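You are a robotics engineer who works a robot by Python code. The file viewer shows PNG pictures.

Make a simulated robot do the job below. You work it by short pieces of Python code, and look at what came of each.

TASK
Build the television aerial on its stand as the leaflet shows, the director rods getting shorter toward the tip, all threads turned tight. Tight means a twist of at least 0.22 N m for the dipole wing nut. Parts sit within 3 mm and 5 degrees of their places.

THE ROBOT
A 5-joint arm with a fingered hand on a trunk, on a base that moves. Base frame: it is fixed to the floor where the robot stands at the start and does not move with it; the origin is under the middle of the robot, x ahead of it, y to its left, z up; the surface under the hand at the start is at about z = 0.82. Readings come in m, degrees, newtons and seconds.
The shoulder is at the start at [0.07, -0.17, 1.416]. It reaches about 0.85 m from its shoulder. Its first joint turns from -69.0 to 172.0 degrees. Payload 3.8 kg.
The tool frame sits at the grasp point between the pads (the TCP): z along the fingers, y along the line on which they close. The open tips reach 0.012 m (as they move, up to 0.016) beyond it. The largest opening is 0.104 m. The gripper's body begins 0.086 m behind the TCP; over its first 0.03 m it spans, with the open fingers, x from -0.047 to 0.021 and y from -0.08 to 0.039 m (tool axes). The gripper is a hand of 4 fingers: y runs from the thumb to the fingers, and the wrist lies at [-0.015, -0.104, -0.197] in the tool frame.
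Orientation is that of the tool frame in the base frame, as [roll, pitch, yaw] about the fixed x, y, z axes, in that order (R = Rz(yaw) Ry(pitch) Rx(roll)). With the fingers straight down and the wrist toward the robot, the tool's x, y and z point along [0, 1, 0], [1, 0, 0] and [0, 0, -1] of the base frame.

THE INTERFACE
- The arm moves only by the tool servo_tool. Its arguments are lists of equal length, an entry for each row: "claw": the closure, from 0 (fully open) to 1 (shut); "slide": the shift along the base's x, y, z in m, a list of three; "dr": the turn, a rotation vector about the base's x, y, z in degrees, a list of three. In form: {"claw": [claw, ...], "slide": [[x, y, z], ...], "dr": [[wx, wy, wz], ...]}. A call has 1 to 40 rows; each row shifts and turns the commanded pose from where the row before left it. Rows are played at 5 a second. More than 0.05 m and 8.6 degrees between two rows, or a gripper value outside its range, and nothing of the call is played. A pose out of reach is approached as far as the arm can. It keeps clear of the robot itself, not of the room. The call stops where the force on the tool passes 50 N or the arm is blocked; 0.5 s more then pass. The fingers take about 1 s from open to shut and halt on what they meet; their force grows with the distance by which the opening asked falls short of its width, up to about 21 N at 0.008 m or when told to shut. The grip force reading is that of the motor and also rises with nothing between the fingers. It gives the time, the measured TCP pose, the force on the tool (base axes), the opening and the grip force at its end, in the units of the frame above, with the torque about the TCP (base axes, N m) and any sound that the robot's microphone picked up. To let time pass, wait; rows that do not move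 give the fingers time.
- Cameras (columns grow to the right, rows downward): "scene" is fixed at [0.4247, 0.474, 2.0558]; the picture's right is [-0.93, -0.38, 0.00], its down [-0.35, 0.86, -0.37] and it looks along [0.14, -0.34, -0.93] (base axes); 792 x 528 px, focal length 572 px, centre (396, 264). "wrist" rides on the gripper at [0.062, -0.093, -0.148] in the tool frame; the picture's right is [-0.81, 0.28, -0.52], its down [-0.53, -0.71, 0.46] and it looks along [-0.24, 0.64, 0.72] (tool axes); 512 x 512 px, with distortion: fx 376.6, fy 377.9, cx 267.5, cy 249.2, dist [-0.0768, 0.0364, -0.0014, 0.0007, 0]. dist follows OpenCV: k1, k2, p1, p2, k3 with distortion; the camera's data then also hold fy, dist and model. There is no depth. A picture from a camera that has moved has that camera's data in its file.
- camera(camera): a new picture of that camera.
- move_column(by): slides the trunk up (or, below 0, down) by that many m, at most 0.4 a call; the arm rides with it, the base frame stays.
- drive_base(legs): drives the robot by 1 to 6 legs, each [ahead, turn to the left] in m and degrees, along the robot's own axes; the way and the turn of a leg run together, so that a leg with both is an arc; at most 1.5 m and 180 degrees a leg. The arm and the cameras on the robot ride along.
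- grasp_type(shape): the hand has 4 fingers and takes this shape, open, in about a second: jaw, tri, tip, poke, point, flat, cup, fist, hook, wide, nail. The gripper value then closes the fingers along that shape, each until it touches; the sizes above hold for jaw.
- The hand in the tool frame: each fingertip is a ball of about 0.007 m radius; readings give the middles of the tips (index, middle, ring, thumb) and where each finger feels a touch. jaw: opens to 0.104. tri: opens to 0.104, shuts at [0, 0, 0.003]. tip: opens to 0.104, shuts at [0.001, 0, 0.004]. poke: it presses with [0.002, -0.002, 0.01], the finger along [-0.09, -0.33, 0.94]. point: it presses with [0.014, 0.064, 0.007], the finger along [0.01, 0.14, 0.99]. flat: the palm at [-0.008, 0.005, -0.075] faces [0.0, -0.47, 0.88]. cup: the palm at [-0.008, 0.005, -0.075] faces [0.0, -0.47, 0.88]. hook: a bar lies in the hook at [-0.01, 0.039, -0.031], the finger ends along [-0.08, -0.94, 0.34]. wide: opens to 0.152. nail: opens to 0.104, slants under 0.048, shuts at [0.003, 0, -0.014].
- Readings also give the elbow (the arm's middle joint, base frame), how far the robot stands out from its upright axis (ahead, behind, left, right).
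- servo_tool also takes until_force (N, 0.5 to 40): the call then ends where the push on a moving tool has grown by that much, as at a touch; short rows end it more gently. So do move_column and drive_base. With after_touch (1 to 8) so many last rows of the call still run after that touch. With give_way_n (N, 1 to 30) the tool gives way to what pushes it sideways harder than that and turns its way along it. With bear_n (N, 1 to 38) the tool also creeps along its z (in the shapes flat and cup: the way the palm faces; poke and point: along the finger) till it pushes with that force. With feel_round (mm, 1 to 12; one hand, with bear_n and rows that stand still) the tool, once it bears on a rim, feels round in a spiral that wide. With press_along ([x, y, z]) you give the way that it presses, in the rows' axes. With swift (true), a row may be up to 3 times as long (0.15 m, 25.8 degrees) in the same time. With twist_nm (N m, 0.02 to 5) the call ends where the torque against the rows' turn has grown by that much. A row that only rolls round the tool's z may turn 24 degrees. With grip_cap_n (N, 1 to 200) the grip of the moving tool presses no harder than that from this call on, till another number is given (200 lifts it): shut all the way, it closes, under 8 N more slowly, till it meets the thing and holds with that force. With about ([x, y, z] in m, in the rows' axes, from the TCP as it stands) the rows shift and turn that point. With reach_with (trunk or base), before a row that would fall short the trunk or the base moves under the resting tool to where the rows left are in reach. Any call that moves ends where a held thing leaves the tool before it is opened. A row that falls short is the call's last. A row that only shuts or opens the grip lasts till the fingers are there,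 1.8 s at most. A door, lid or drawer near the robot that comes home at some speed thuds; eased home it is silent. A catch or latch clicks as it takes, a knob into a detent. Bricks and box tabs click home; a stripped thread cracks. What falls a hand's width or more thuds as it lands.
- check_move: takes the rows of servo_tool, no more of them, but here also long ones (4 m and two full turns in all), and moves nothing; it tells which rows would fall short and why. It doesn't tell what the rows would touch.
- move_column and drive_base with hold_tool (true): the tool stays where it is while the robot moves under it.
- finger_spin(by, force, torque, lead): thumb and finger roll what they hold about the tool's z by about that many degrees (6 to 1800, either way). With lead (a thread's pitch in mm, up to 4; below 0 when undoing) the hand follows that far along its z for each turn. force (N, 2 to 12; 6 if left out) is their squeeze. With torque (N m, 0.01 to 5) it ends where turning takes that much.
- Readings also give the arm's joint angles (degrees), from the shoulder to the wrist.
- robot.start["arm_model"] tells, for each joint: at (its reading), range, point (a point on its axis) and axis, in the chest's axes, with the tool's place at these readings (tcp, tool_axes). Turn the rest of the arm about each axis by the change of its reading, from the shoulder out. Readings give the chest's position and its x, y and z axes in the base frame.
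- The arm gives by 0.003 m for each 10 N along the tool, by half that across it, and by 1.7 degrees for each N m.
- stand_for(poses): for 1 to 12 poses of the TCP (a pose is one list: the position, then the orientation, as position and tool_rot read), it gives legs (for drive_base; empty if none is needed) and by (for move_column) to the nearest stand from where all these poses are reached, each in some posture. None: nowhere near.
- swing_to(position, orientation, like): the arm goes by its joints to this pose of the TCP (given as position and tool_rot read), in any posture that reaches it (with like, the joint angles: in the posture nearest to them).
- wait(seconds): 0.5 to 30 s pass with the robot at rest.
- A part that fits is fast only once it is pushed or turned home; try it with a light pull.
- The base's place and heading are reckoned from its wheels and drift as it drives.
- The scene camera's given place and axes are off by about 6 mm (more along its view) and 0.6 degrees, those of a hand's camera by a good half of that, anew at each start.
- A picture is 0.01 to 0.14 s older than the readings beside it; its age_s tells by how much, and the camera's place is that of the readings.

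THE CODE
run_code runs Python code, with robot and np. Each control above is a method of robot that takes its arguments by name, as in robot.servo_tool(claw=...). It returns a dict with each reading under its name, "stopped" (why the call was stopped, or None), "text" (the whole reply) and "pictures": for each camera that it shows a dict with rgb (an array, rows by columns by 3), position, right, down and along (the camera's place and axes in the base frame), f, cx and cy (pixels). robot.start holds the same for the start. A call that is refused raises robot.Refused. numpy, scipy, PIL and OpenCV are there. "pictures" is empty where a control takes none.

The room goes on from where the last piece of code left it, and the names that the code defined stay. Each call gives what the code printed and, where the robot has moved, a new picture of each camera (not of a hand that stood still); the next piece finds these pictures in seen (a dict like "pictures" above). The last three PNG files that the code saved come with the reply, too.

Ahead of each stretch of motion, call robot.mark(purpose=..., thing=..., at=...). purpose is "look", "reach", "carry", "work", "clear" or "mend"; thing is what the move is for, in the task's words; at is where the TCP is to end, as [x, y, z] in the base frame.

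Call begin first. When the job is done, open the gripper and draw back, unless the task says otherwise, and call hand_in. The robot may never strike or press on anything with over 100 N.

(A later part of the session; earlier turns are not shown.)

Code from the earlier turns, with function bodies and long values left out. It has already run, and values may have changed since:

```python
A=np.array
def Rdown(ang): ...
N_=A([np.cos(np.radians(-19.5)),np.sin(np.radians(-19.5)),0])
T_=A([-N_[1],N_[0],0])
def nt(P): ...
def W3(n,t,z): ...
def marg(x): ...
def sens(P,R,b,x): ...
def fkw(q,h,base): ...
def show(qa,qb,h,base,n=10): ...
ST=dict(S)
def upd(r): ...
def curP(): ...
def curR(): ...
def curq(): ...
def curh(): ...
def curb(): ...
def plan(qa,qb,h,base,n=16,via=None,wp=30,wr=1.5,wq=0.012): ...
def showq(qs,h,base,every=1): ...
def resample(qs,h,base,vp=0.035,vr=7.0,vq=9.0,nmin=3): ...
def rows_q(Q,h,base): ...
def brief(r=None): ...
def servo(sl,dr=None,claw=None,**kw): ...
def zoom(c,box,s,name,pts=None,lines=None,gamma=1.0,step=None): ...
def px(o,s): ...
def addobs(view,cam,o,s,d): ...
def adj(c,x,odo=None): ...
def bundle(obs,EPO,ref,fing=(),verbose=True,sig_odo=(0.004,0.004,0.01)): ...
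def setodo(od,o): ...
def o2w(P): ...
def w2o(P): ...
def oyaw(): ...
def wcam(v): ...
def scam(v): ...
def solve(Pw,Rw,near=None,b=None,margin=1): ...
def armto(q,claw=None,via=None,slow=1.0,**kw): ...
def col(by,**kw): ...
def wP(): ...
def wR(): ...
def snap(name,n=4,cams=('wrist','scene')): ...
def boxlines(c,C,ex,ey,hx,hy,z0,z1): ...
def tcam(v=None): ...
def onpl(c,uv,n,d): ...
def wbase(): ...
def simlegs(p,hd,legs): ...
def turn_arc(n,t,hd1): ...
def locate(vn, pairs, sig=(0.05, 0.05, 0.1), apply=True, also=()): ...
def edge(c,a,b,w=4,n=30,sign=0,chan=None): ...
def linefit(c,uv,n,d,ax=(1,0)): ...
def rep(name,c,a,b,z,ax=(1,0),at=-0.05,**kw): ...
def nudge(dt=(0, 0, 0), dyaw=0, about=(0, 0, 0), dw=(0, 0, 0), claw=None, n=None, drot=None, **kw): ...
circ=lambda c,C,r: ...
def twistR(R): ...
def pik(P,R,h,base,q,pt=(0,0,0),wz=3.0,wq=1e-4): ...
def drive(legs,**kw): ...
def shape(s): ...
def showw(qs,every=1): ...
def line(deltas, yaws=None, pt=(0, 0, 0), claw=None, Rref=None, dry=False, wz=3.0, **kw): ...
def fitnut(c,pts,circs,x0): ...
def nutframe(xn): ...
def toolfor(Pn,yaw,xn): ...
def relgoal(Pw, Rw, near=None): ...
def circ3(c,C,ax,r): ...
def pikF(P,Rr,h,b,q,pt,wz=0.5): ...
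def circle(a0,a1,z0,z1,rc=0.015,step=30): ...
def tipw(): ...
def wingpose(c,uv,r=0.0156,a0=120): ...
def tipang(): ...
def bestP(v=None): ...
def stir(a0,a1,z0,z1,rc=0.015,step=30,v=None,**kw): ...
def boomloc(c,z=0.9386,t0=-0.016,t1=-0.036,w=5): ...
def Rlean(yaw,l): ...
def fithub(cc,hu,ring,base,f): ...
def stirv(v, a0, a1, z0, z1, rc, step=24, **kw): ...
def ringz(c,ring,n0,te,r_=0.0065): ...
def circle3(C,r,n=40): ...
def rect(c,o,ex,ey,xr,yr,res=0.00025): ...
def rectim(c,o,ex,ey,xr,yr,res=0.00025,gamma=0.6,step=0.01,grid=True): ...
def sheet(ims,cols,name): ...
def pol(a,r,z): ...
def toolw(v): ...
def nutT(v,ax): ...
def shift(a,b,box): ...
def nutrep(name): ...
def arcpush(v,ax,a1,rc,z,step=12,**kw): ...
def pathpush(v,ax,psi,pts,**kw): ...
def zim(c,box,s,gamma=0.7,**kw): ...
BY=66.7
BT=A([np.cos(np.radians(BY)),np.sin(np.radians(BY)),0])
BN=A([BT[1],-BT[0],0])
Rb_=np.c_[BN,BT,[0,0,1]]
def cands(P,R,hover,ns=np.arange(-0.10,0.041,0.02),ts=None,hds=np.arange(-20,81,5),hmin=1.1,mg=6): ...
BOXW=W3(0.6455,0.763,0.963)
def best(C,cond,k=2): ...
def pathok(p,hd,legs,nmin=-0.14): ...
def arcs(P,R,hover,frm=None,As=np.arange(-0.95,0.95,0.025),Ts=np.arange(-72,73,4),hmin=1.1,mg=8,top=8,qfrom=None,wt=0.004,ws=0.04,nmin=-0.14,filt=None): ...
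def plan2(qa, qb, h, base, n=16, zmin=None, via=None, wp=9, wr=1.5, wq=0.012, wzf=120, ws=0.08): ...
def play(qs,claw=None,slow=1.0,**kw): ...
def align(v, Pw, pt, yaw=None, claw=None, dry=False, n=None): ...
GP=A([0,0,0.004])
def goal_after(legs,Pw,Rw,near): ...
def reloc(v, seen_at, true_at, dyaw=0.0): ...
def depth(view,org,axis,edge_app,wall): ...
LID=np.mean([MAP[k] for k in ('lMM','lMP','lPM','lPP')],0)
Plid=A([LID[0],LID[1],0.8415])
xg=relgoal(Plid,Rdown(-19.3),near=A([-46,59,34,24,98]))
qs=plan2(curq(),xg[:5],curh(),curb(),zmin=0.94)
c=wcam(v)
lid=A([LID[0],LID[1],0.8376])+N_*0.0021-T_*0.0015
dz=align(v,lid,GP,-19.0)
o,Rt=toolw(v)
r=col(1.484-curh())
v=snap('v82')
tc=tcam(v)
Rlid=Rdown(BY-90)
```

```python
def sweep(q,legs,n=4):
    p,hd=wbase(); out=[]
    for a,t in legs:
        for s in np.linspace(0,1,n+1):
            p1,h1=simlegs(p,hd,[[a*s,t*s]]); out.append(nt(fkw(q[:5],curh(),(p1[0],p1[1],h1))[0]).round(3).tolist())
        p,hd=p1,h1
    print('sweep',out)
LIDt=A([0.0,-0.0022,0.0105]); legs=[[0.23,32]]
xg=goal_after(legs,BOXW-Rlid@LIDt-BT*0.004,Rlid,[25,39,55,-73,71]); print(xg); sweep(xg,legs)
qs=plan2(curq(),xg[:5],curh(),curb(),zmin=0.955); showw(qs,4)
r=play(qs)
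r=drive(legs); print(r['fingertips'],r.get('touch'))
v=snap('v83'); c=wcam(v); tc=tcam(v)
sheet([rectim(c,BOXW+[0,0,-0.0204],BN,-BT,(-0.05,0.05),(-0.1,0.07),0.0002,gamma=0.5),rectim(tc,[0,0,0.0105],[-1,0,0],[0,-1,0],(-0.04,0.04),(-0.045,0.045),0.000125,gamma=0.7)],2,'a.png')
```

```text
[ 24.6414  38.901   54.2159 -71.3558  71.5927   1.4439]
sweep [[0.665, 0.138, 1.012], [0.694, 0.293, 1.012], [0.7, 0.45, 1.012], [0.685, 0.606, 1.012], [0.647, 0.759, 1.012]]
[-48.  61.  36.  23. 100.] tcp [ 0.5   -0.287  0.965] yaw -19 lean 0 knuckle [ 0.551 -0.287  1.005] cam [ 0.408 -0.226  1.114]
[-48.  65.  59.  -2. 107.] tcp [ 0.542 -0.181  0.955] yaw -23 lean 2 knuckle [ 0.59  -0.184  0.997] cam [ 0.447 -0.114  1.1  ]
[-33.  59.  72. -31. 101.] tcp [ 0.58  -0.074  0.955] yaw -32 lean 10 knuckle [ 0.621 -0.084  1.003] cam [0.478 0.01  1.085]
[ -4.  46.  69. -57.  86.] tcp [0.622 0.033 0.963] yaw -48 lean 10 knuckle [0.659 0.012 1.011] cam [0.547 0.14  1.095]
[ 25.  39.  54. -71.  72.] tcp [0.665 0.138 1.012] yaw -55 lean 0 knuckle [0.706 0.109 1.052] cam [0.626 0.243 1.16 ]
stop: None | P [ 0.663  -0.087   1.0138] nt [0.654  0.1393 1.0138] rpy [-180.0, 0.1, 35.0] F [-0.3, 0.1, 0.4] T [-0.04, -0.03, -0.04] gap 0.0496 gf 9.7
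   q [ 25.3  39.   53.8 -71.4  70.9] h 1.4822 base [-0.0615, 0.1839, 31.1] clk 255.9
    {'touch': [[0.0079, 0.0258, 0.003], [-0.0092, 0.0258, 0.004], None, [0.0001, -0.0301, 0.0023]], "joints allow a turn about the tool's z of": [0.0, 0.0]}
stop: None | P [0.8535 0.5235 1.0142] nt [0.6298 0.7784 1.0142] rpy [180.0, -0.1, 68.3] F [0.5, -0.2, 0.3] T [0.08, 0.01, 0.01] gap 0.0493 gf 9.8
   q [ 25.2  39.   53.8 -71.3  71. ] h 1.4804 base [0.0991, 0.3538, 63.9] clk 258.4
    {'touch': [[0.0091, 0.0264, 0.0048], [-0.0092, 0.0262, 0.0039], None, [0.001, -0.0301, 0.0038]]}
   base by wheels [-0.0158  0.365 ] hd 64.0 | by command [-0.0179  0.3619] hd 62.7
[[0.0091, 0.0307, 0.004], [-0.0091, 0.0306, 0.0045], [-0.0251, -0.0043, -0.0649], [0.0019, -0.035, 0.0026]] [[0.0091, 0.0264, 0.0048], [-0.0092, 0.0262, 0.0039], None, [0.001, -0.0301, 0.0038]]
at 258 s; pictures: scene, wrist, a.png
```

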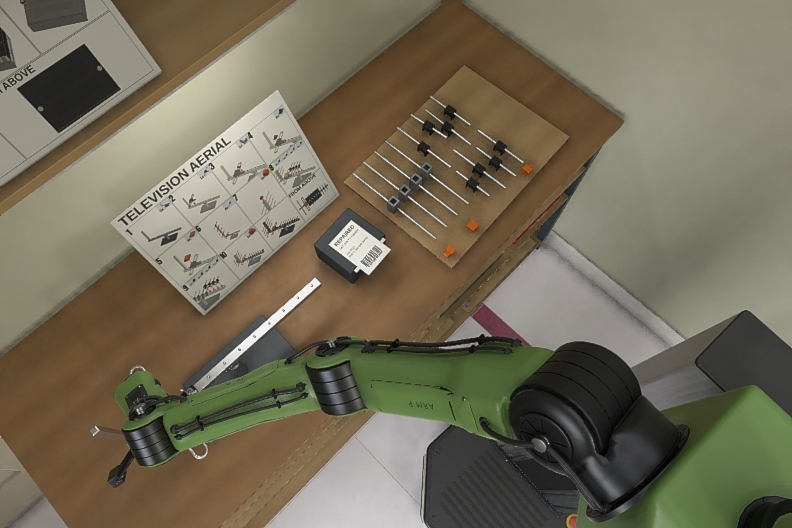

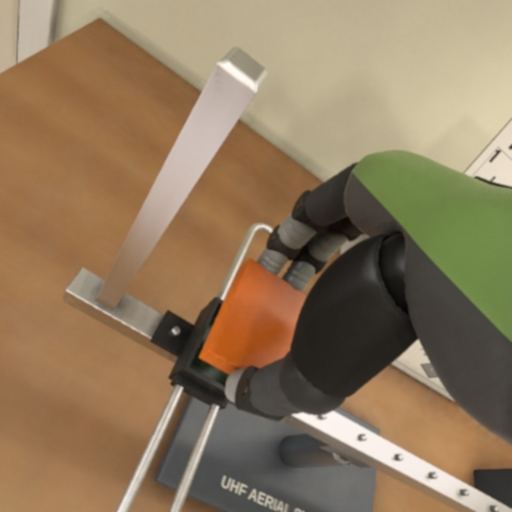

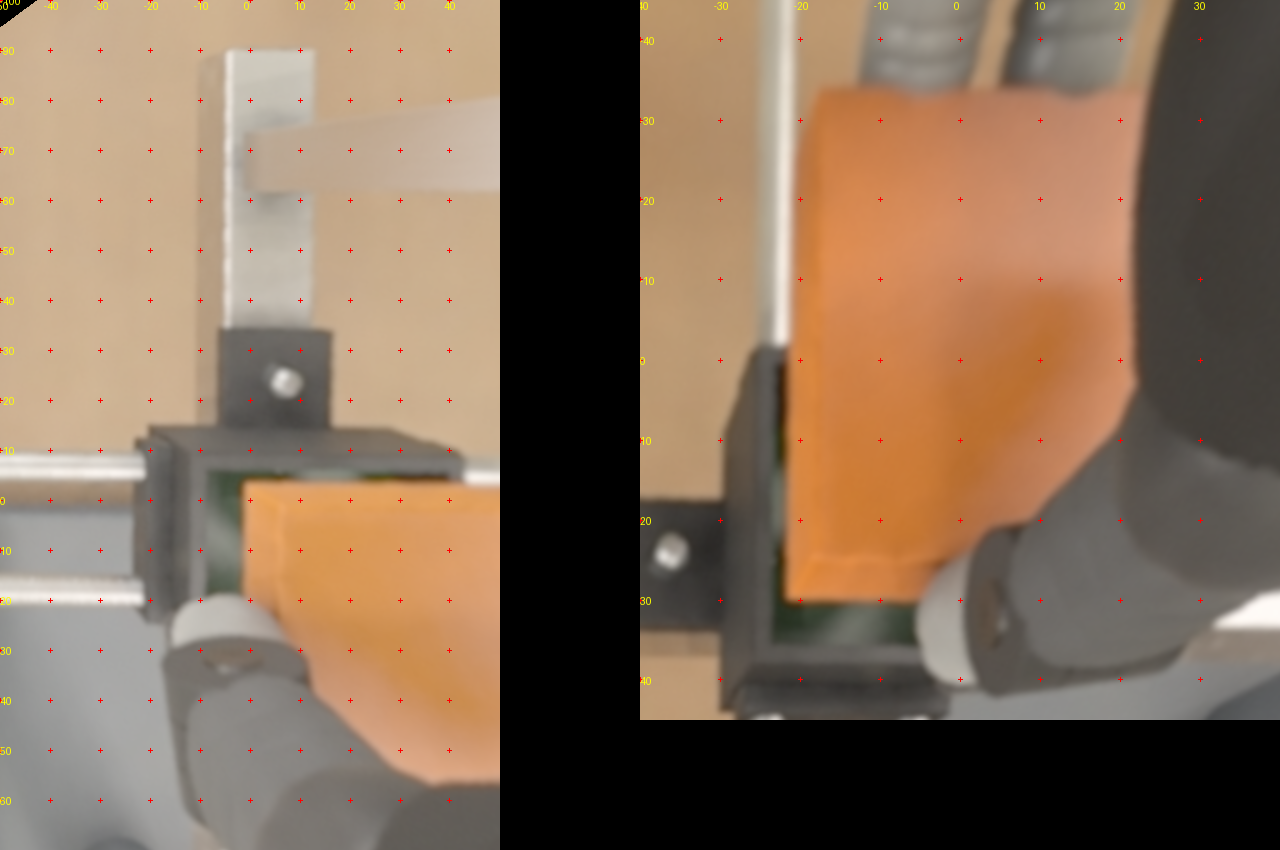

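```python
reloc(v,BOXW+BN*0.005-BT*0.0053,BOXW,-0.6)
LIDt=A([0.0004,-0.0022,0.0105])
dz=align(v,BOXW,LIDt,BY-90+1.1); print(dz)
col(dz+0.005,until_force=2.5)
v=snap('v84'); c=wcam(v); tc=tcam(v); o,Rt=toolw(v); print('lid bottom rel box',(o+Rt@LIDt-BOXW)@Rb_,twistR(Rt))
sheet([rectim(c,BOXW+[0,0,-0.0204],BN,-BT,(-0.04,0.04),(-0.05,0.03),0.0001,gamma=0.5),rectim(tc,[0,0,0.0105],[0,1,0],[-1,0,0],(-0.045,0.035),(-0.05,0.03),0.0001,gamma=0.7)],2,'a.png')
```

```text
base now [-0.0184  0.3605] 63.28
shift [-0.0035  0.0028  0.0405] dyaw 0.3
stop: None | P [0.8559 0.5201 1.0047] nt [0.6332 0.776  1.0047] rpy [179.9, 0.3, 68.7] F [-0.5, 0.0, 0.7] T [0.0, 0.01, 0.02] gap 0.0493 gf 10.0
   q [ 24.9  38.9  52.2 -69.3  70.8] h 1.4828 base [0.0991, 0.3537, 63.9] clk 259.3
    {'touch': [[0.0088, 0.026, 0.0045], [-0.0086, 0.0264, 0.0037], None, [0.0013, -0.0301, 0.003]], "joints allow a turn about the tool's z of": [0.0, 0.0]}
-0.0318985946239535
stop: None | P [0.8542 0.5195 0.9783] nt [0.6318 0.7748 0.9783] rpy [180.0, 0.2, 68.7] F [-0.6, 0.8, 0.1] T [0.01, 0.0, -0.03] gap 0.0493 gf 10.5
   q [ 24.9  38.9  52.1 -69.1  70.8] h 1.4562 base [0.0991, 0.3537, 63.9] clk 261.4
    {'touch': [[0.009, 0.0267, 0.0037], [-0.0093, 0.0261, 0.0035], None, [0.0007, -0.03, 0.0027]]}
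lid bottom rel box [ 0.0001 -0.0006  0.0051] (np.float64(-21.99338437067811), np.float64(0.11330659622920655))
at 261 s; pictures: scene, wrist, a.png
```

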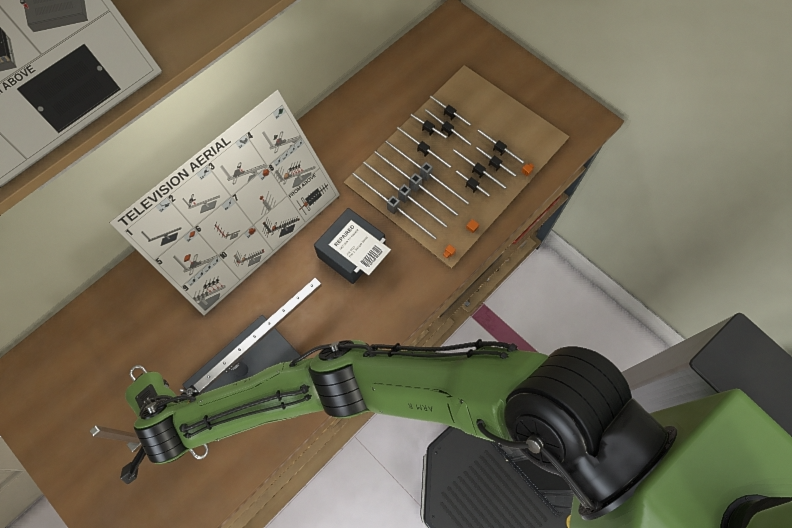

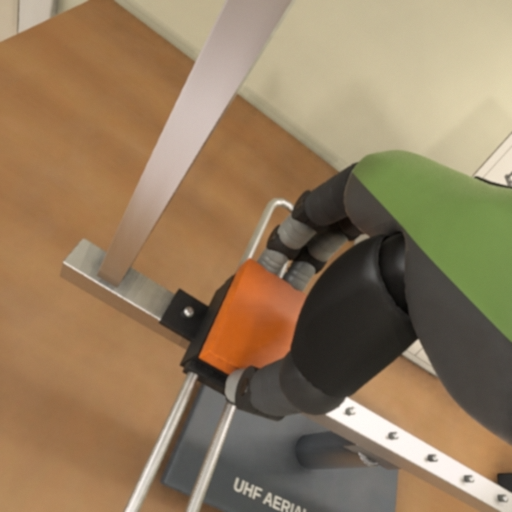

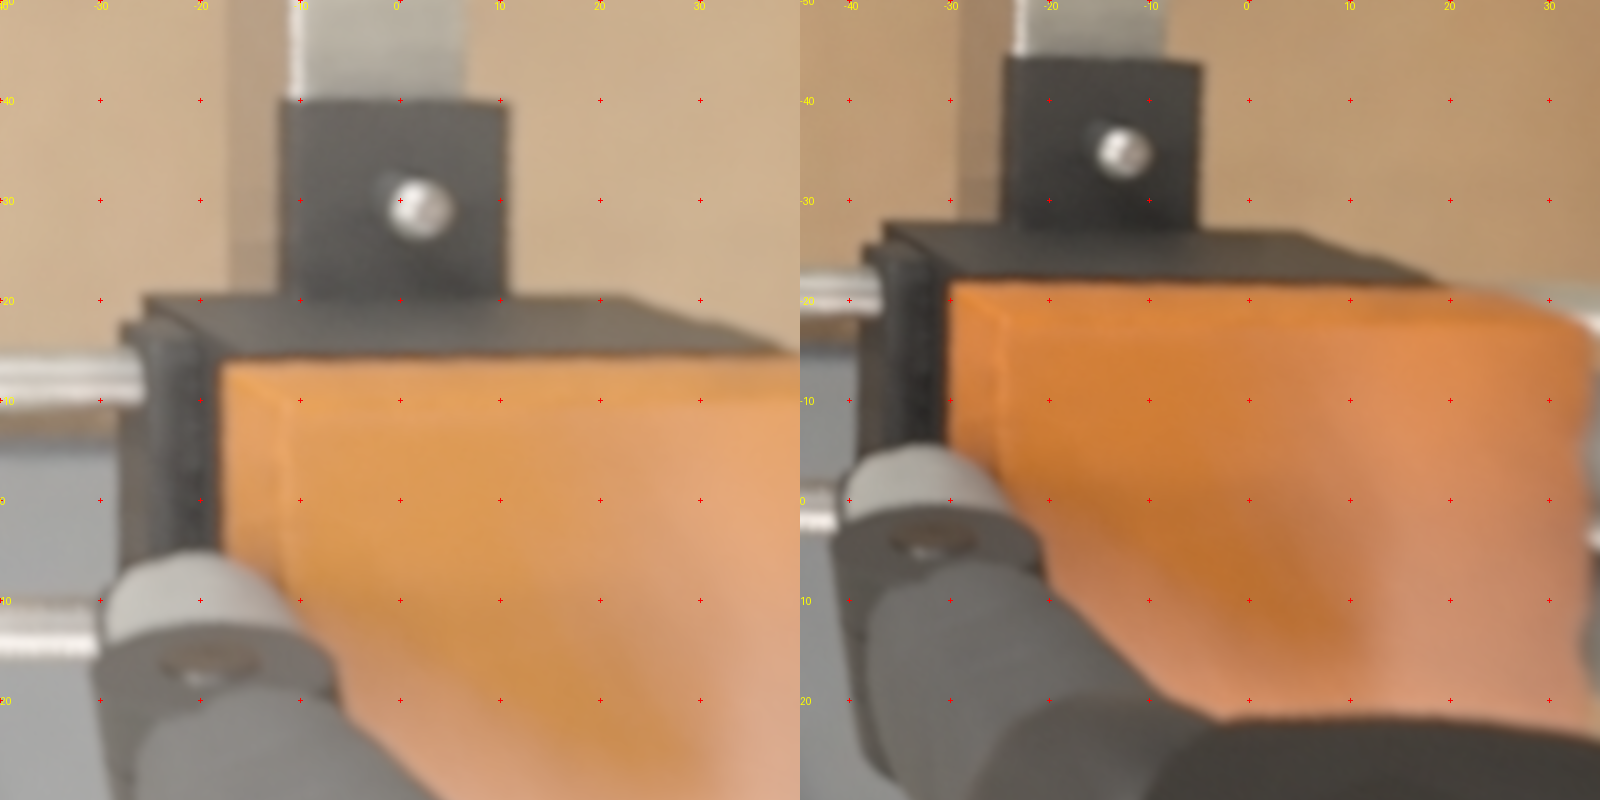

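```python
rise=nudge(dw=BN*0.0003+BT*0.001,dyaw=-0.8,about=LIDt,n=1)
r=col(-0.016-rise,until_force=5)
v=snap('v85'); c=wcam(v); tc=tcam(v); o,Rt=toolw(v); print('lid bottom rel box',(o+Rt@LIDt-BOXW)@Rb_,twistR(Rt),r['fingertips'],r.get('heard'))
sheet([rectim(c,BOXW+[0,0,-0.0204],BN,-BT,(-0.04,0.04),(-0.05,0.03),0.0001,gamma=0.5),rectim(tc,[0,0,0.0105],[0,1,0],[-1,0,0],(-0.045,0.035),(-0.05,0.03),0.0001,gamma=0.7)],2,'a.png')
```

```text
stop: None | P [0.8559 0.5206 0.9842] nt [0.633  0.7764 0.9842] rpy [-179.9, 0.2, 67.6] F [0.3, 0.2, 0.8] T [0.03, 0.01, -0.03] gap 0.0493 gf 9.9
   q [ 25.4  39.1  52.6 -70.5  71.3] h 1.4562 base [0.0991, 0.3537, 63.9] clk 262.1
    {'touch': [[0.0089, 0.0272, 0.004], [-0.0082, 0.0259, 0.0041], None, [0.0005, -0.03, 0.0025]], "joints allow a turn about the tool's z of": [0.0, 0.0]}
stop: the force on the tool changed by as much as was asked; the commanded pose is now the measured one | P [0.8572 0.5216 0.9708] nt [0.6339 0.7778 0.9708] rpy [-179.9, 0.2, 67.6] F [-0.5, 0.8, 1.2] T [0.02, 0.02, 0.01] gap 0.0498 gf 10.3
   q [ 25.5  39.1  52.8 -70.9  71.2] h 1.4403 base [0.0991, 0.3537, 63.9] clk 263.8
    {'touch': [[0.0096, 0.0257, 0.0037], [-0.0088, 0.0258, 0.0044], None, [-0.0005, -0.0299, 0.0027]]}
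lid bottom rel box [ 0.0016  0.0024 -0.0033] (np.float64(-22.924917022428534), np.float64(0.14162807931533014)) [[0.0091, 0.0307, 0.004], [-0.0091, 0.0306, 0.0045], [-0.0251, -0.0043, -0.0649], [0.0004, -0.0356, 0.0025]] None
at 264 s; pictures: scene, wrist, a.png
```

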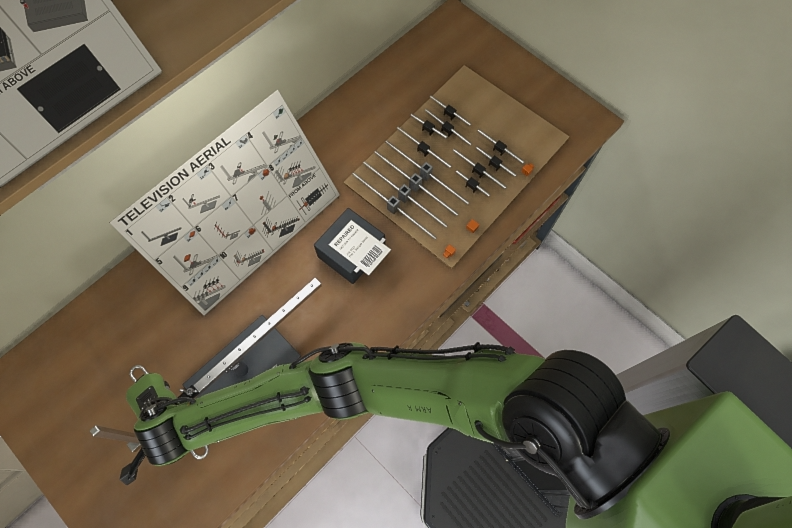

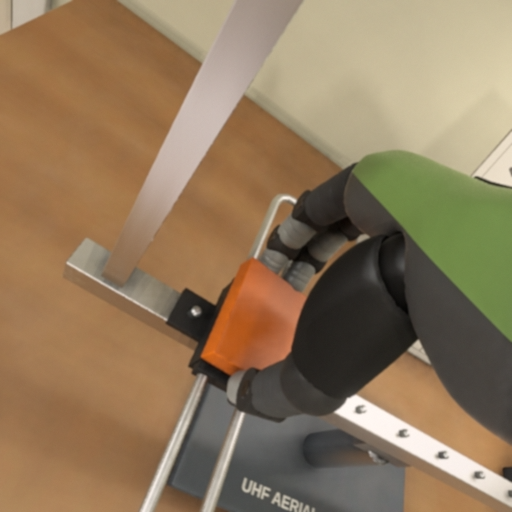

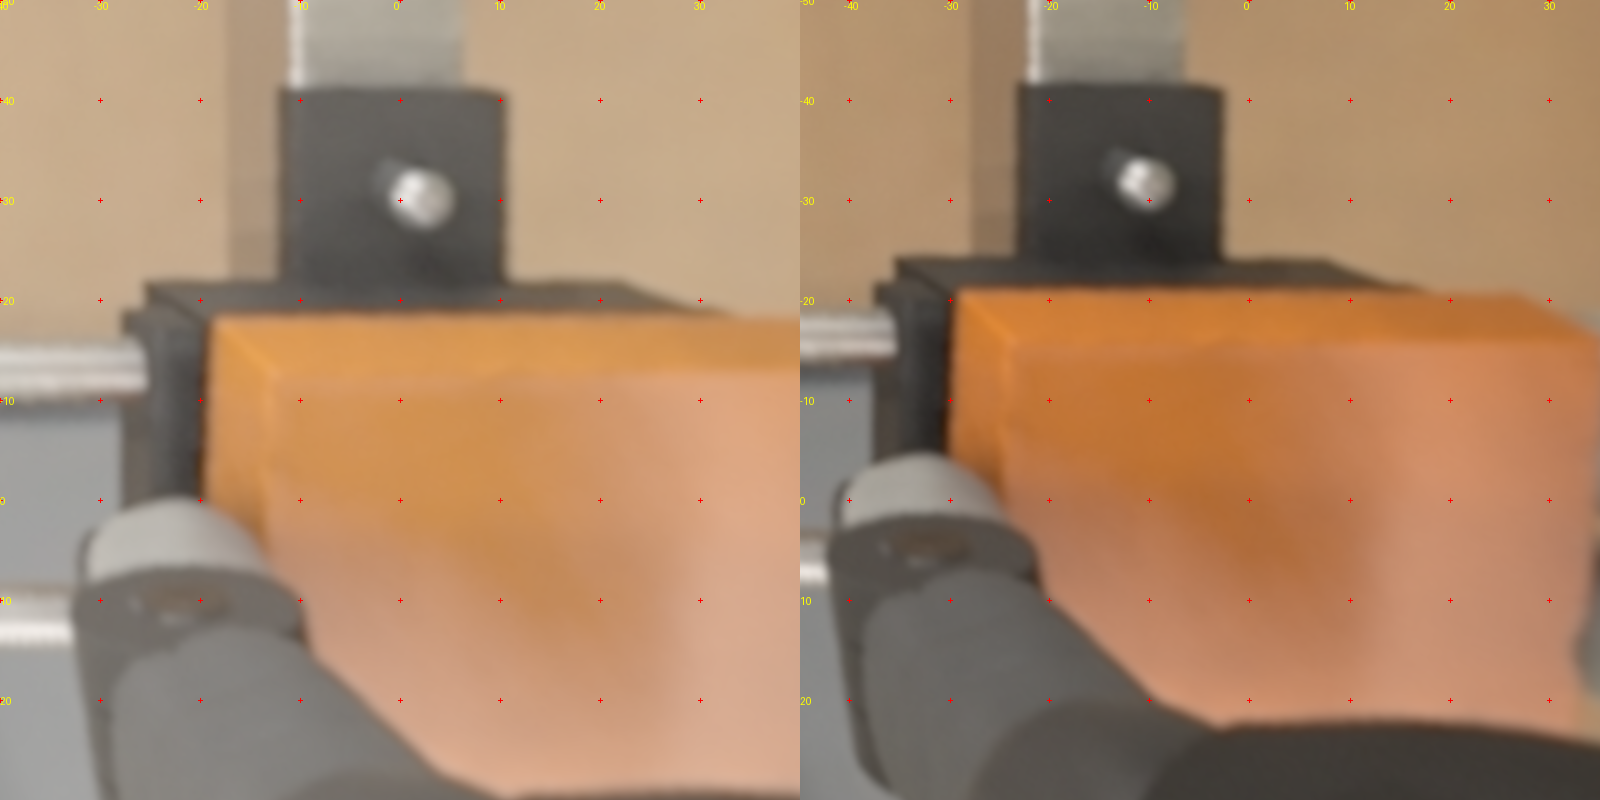

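```python
rise=nudge(dw=BT*0.0015-BN*0.0003,n=1)
r=col(-0.007-rise,until_force=9)
v=snap('v86'); c=wcam(v); tc=tcam(v); o,Rt=toolw(v); print('lid bottom rel box',(o+Rt@LIDt-BOXW)@Rb_,twistR(Rt),r['fingertips'],r.get('heard'))
sheet([rectim(c,BOXW+[0,0,-0.0204],BN,-BT,(-0.04,0.04),(-0.05,0.03),0.0001,gamma=0.5),rectim(tc,[0,0,0.0105],[0,1,0],[-1,0,0],(-0.045,0.035),(-0.05,0.03),0.0001,gamma=0.7)],2,'a.png')
```

```text
stop: None | P [0.8574 0.5218 0.9732] nt [0.634  0.7781 0.9732] rpy [-179.9, 0.2, 67.6] F [-0.6, -0.4, -0.1] T [0.0, 0.0, 0.0] gap 0.0498 gf 9.4
   q [ 25.7  39.2  53.  -71.2  71. ] h 1.4394 base [0.0991, 0.3537, 63.9] clk 264.3
    {'touch': [[0.009, 0.0257, 0.0039], [-0.009, 0.0263, 0.0041], None, [-0.0003, -0.0293, 0.0031]], "joints allow a turn about the tool's z of": [0.0, 0.0]}
stop: None | P [0.8573 0.5226 0.9677] nt [0.6337 0.7788 0.9677] rpy [179.9, -0.1, 67.8] F [0.5, -1.1, 6.8] T [0.03, 0.04, -0.02] gap 0.0499 gf 9.9
   q [ 25.9  39.3  53.1 -71.3  71. ] h 1.4317 base [0.0991, 0.3537, 63.9] clk 265.6
    {'touch': [[0.0092, 0.0261, 0.0044], [-0.0089, 0.0265, 0.0037], None, [0.0002, -0.0308, 0.0031]]}
lid bottom rel box [ 0.001   0.0028 -0.0057] (np.float64(-23.001607385061124), np.float64(0.11632898026219181)) [[0.0091, 0.0307, 0.004], [-0.0091, 0.0306, 0.0045], [-0.0251, -0.0043, -0.0649], [0.0004, -0.0356, 0.0025]] None
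at 266 s; pictures: scene, wrist, a.png
```

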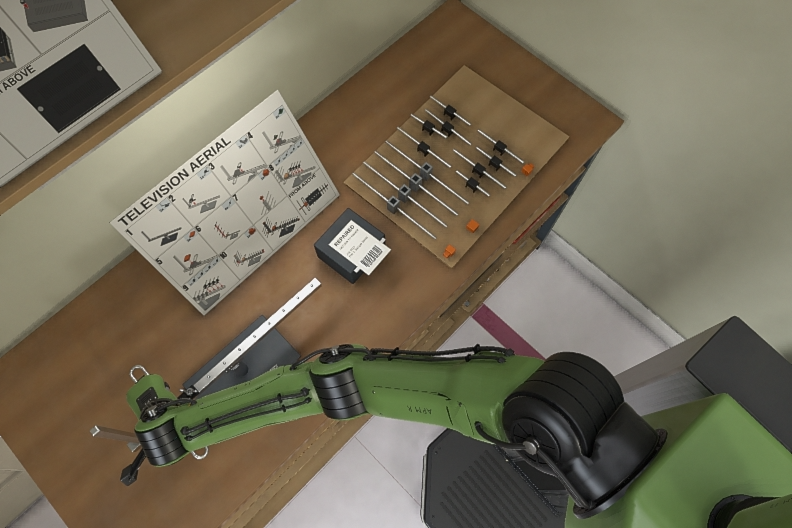

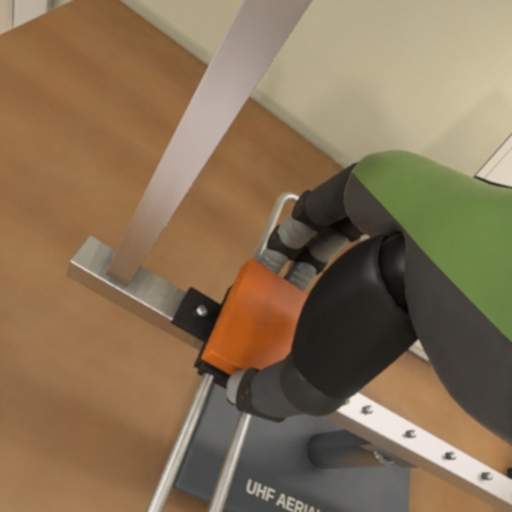

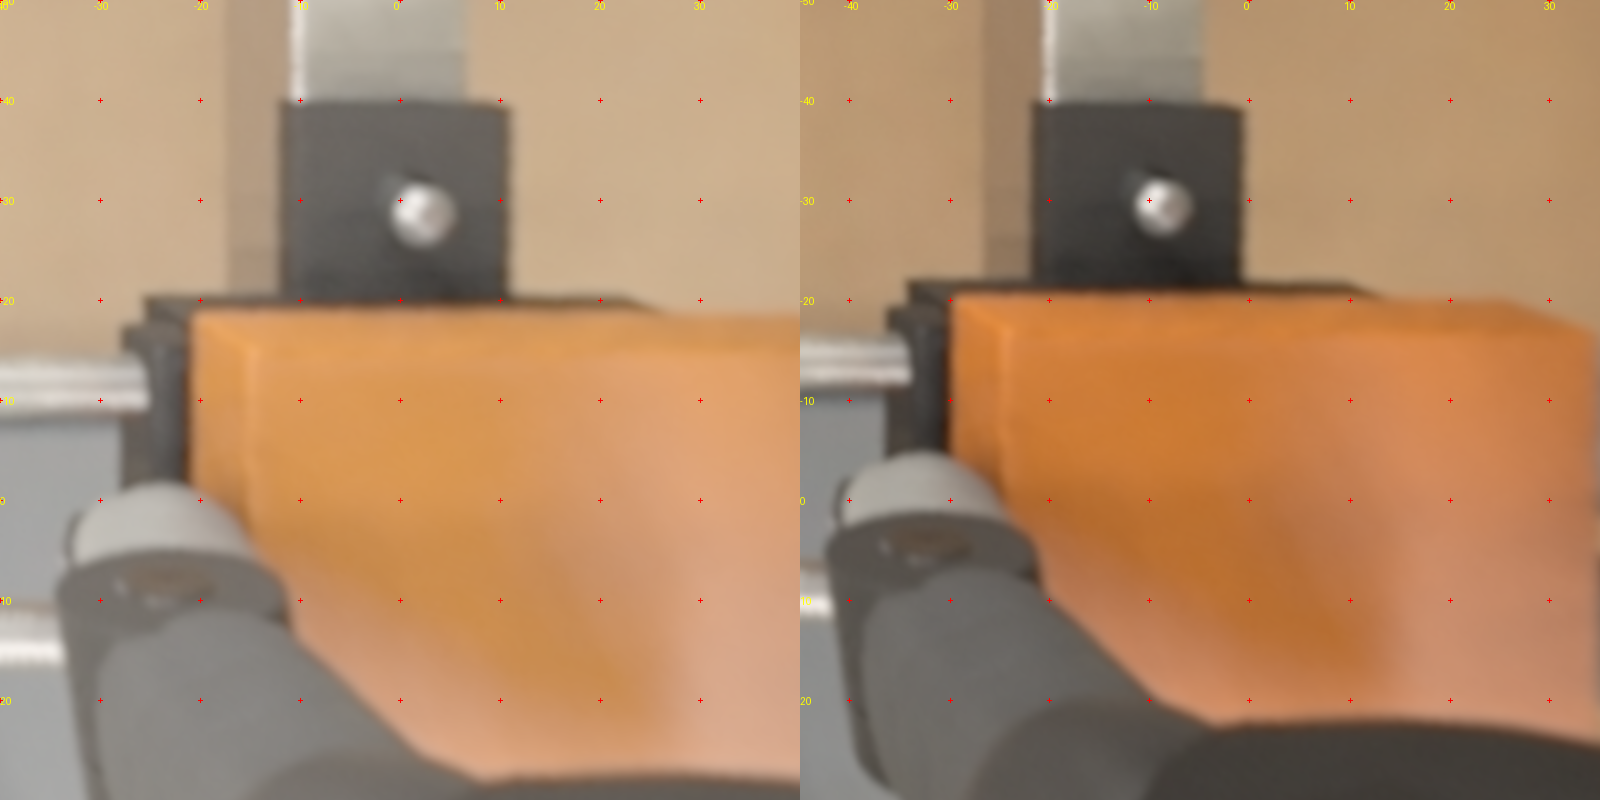

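```python
robot.mark(purpose='work',thing='dipole box lid',at=[float(z) for z in wP()-[0,0,0.002]])
r=servo([[0,0,0]],None,1.0,grip_cap_n=20); print(r.get('heard'))
r=col(-0.006,until_force=14)
v=snap('v87'); c=wcam(v); tc=tcam(v); o,Rt=toolw(v); print('lid bottom rel box',(o+Rt@LIDt-BOXW)@Rb_,twistR(Rt),r['fingertips'],r.get('heard'))
sheet([rectim(c,BOXW+[0,0,-0.0204],BN,-BT,(-0.04,0.04),(-0.05,0.03),0.0001,gamma=0.5),rectim(tc,[0,0,0.0105],[0,1,0],[-1,0,0],(-0.045,0.035),(-0.05,0.03),0.0001,gamma=0.7)],2,'a.png')
```

```text
stop: None | P [0.857  0.5225 0.9677] nt [0.6334 0.7786 0.9677] rpy [179.9, -0.2, 67.7] F [-0.6, -0.5, 6.9] T [-0.06, 0.05, -0.04] gap 0.0478 gf 20.3
   q [ 25.9  39.3  53.2 -71.3  71. ] h 1.4317 base [0.0991, 0.3537, 63.9] clk 266.2
    {'mean force': [-0.15, -0.43, 6.36], 'touch': [[0.0085, 0.0266, 0.0036], [-0.0096, 0.0264, 0.0041], None, [0.0001, -0.0299, 0.0025]], "joints allow a turn about the tool's z of": [0.0, 0.0]}
None
stop: None | P [0.8566 0.5219 0.9669] nt [0.6333 0.7779 0.9669] rpy [179.6, -0.3, 67.6] F [-1.0, -3.4, 15.7] T [-0.04, 0.01, -0.06] gap 0.0469 gf 20.1
   q [ 26.   39.5  53.7 -71.9  70.9] h 1.4234 base [0.0991, 0.3537, 63.9] clk 267.0
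    {'touch': [[0.0089, 0.0261, 0.0046], [-0.0087, 0.026, 0.004], None, [0.0002, -0.0296, 0.0031]], 'heard': 'snap'}
lid bottom rel box [ 0.0017  0.0037 -0.0063] (np.float64(-23.094570712117097), np.float64(0.4077895717059333)) [[0.0088, 0.03, 0.0039], [-0.0084, 0.0298, 0.0041], [-0.0251, -0.0043, -0.0649], [0.0007, -0.0362, 0.003]] snap
at 267 s; pictures: scene, wrist, a.png
```

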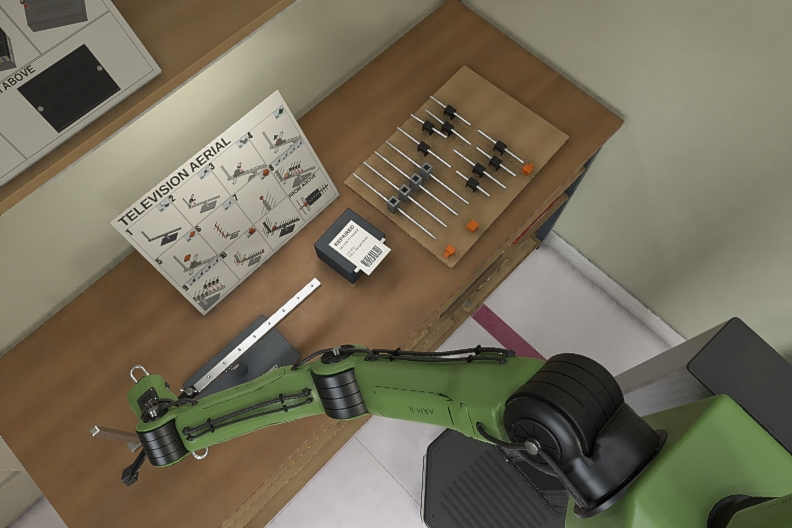

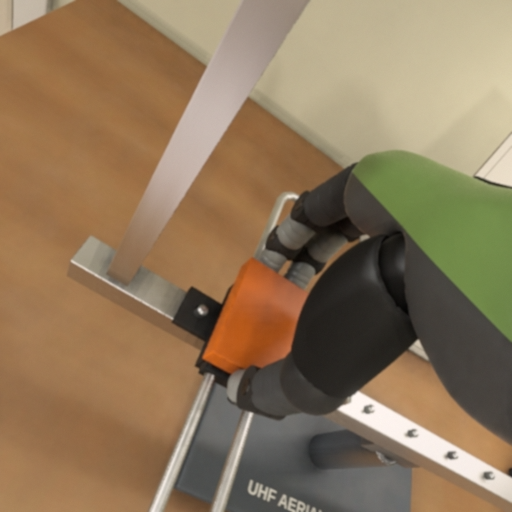

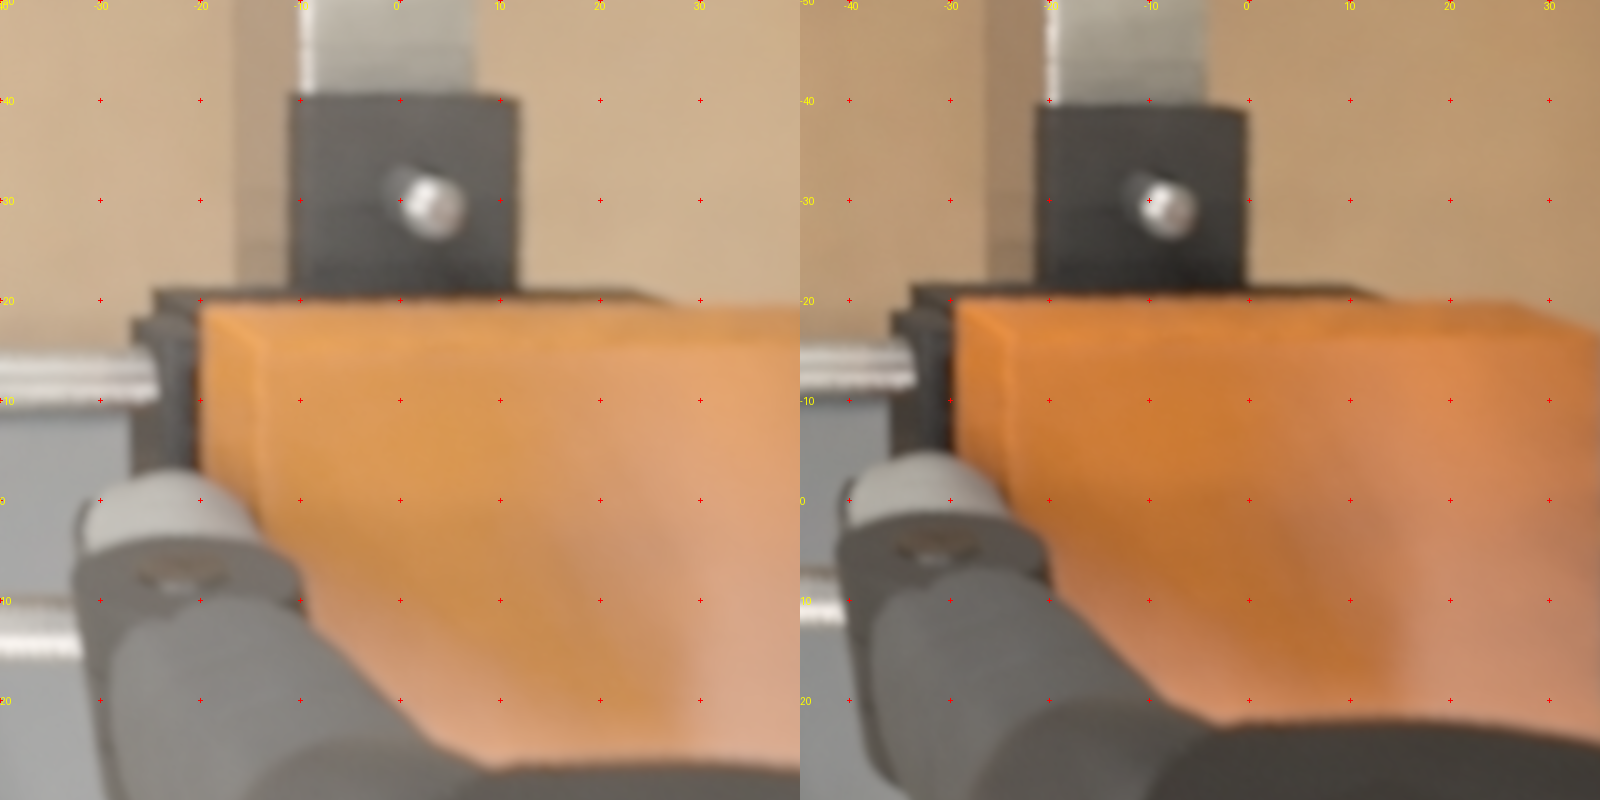

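```python
robot.mark(purpose='clear',thing='dipole box lid',at=[float(z) for z in wP()+[0,0,0.055]])
col(0.0075)
r=servo([[0,0,0]],None,0.33); print(r.get('touch'))
col(1.485-curh())
v=snap('v88'); c=wcam(v)
sheet([rectim(c,BOXW+[0,0,0.9386-0.963],BN,-BT,(-0.05,0.05),(-0.11,0.05),0.0002,gamma=0.6),rectim(c,BOXW+BT*0.0735+[0,0,1.107-0.963],BN,-BT,(-0.03,0.03),(-0.04,0.04),0.0001,gamma=0.8)],2,'a.png')
```

```text
stop: None | P [0.8569 0.5218 0.9672] nt [0.6336 0.7779 0.9672] rpy [179.9, -0.1, 67.7] F [1.0, -0.9, 5.2] T [-0.03, -0.04, 0.02] gap 0.0464 gf 19.7
   q [ 25.7  39.4  53.8 -71.9  71.1] h 1.4307 base [0.0991, 0.3537, 63.9] clk 267.8
    {'touch': [[0.01, 0.0258, 0.0034], [-0.009, 0.0268, 0.0046], None, [0.0001, -0.0304, 0.003]]}
stop: None | P [0.8579 0.522  0.9685] nt [0.6344 0.7784 0.9685] rpy [180.0, 0.3, 67.6] F [0.0, -0.5, 0.2] T [-0.01, 0.01, 0.01] gap 0.0712 gf 0.1
   q [ 25.8  39.4  53.8 -72.2  70.9] h 1.4307 base [0.0991, 0.3537, 63.9] clk 270.0
    {'mean force': [-0.15, 0.0, 0.29], "joints allow a turn about the tool's z of": [0.0, 0.0]}
None
stop: None | P [0.858  0.5212 1.0215] nt [0.6348 0.7777 1.0215] rpy [180.0, 0.3, 67.6] F [0.1, -0.7, 0.8] T [0.0, 0.0, -0.01] gap 0.0711 gf 0.0
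   q [ 25.8  39.5  53.9 -72.4  70.9] h 1.4842 base [0.0991, 0.3537, 63.9] clk 271.3
at 271 s; pictures: scene, wrist, a.png
```

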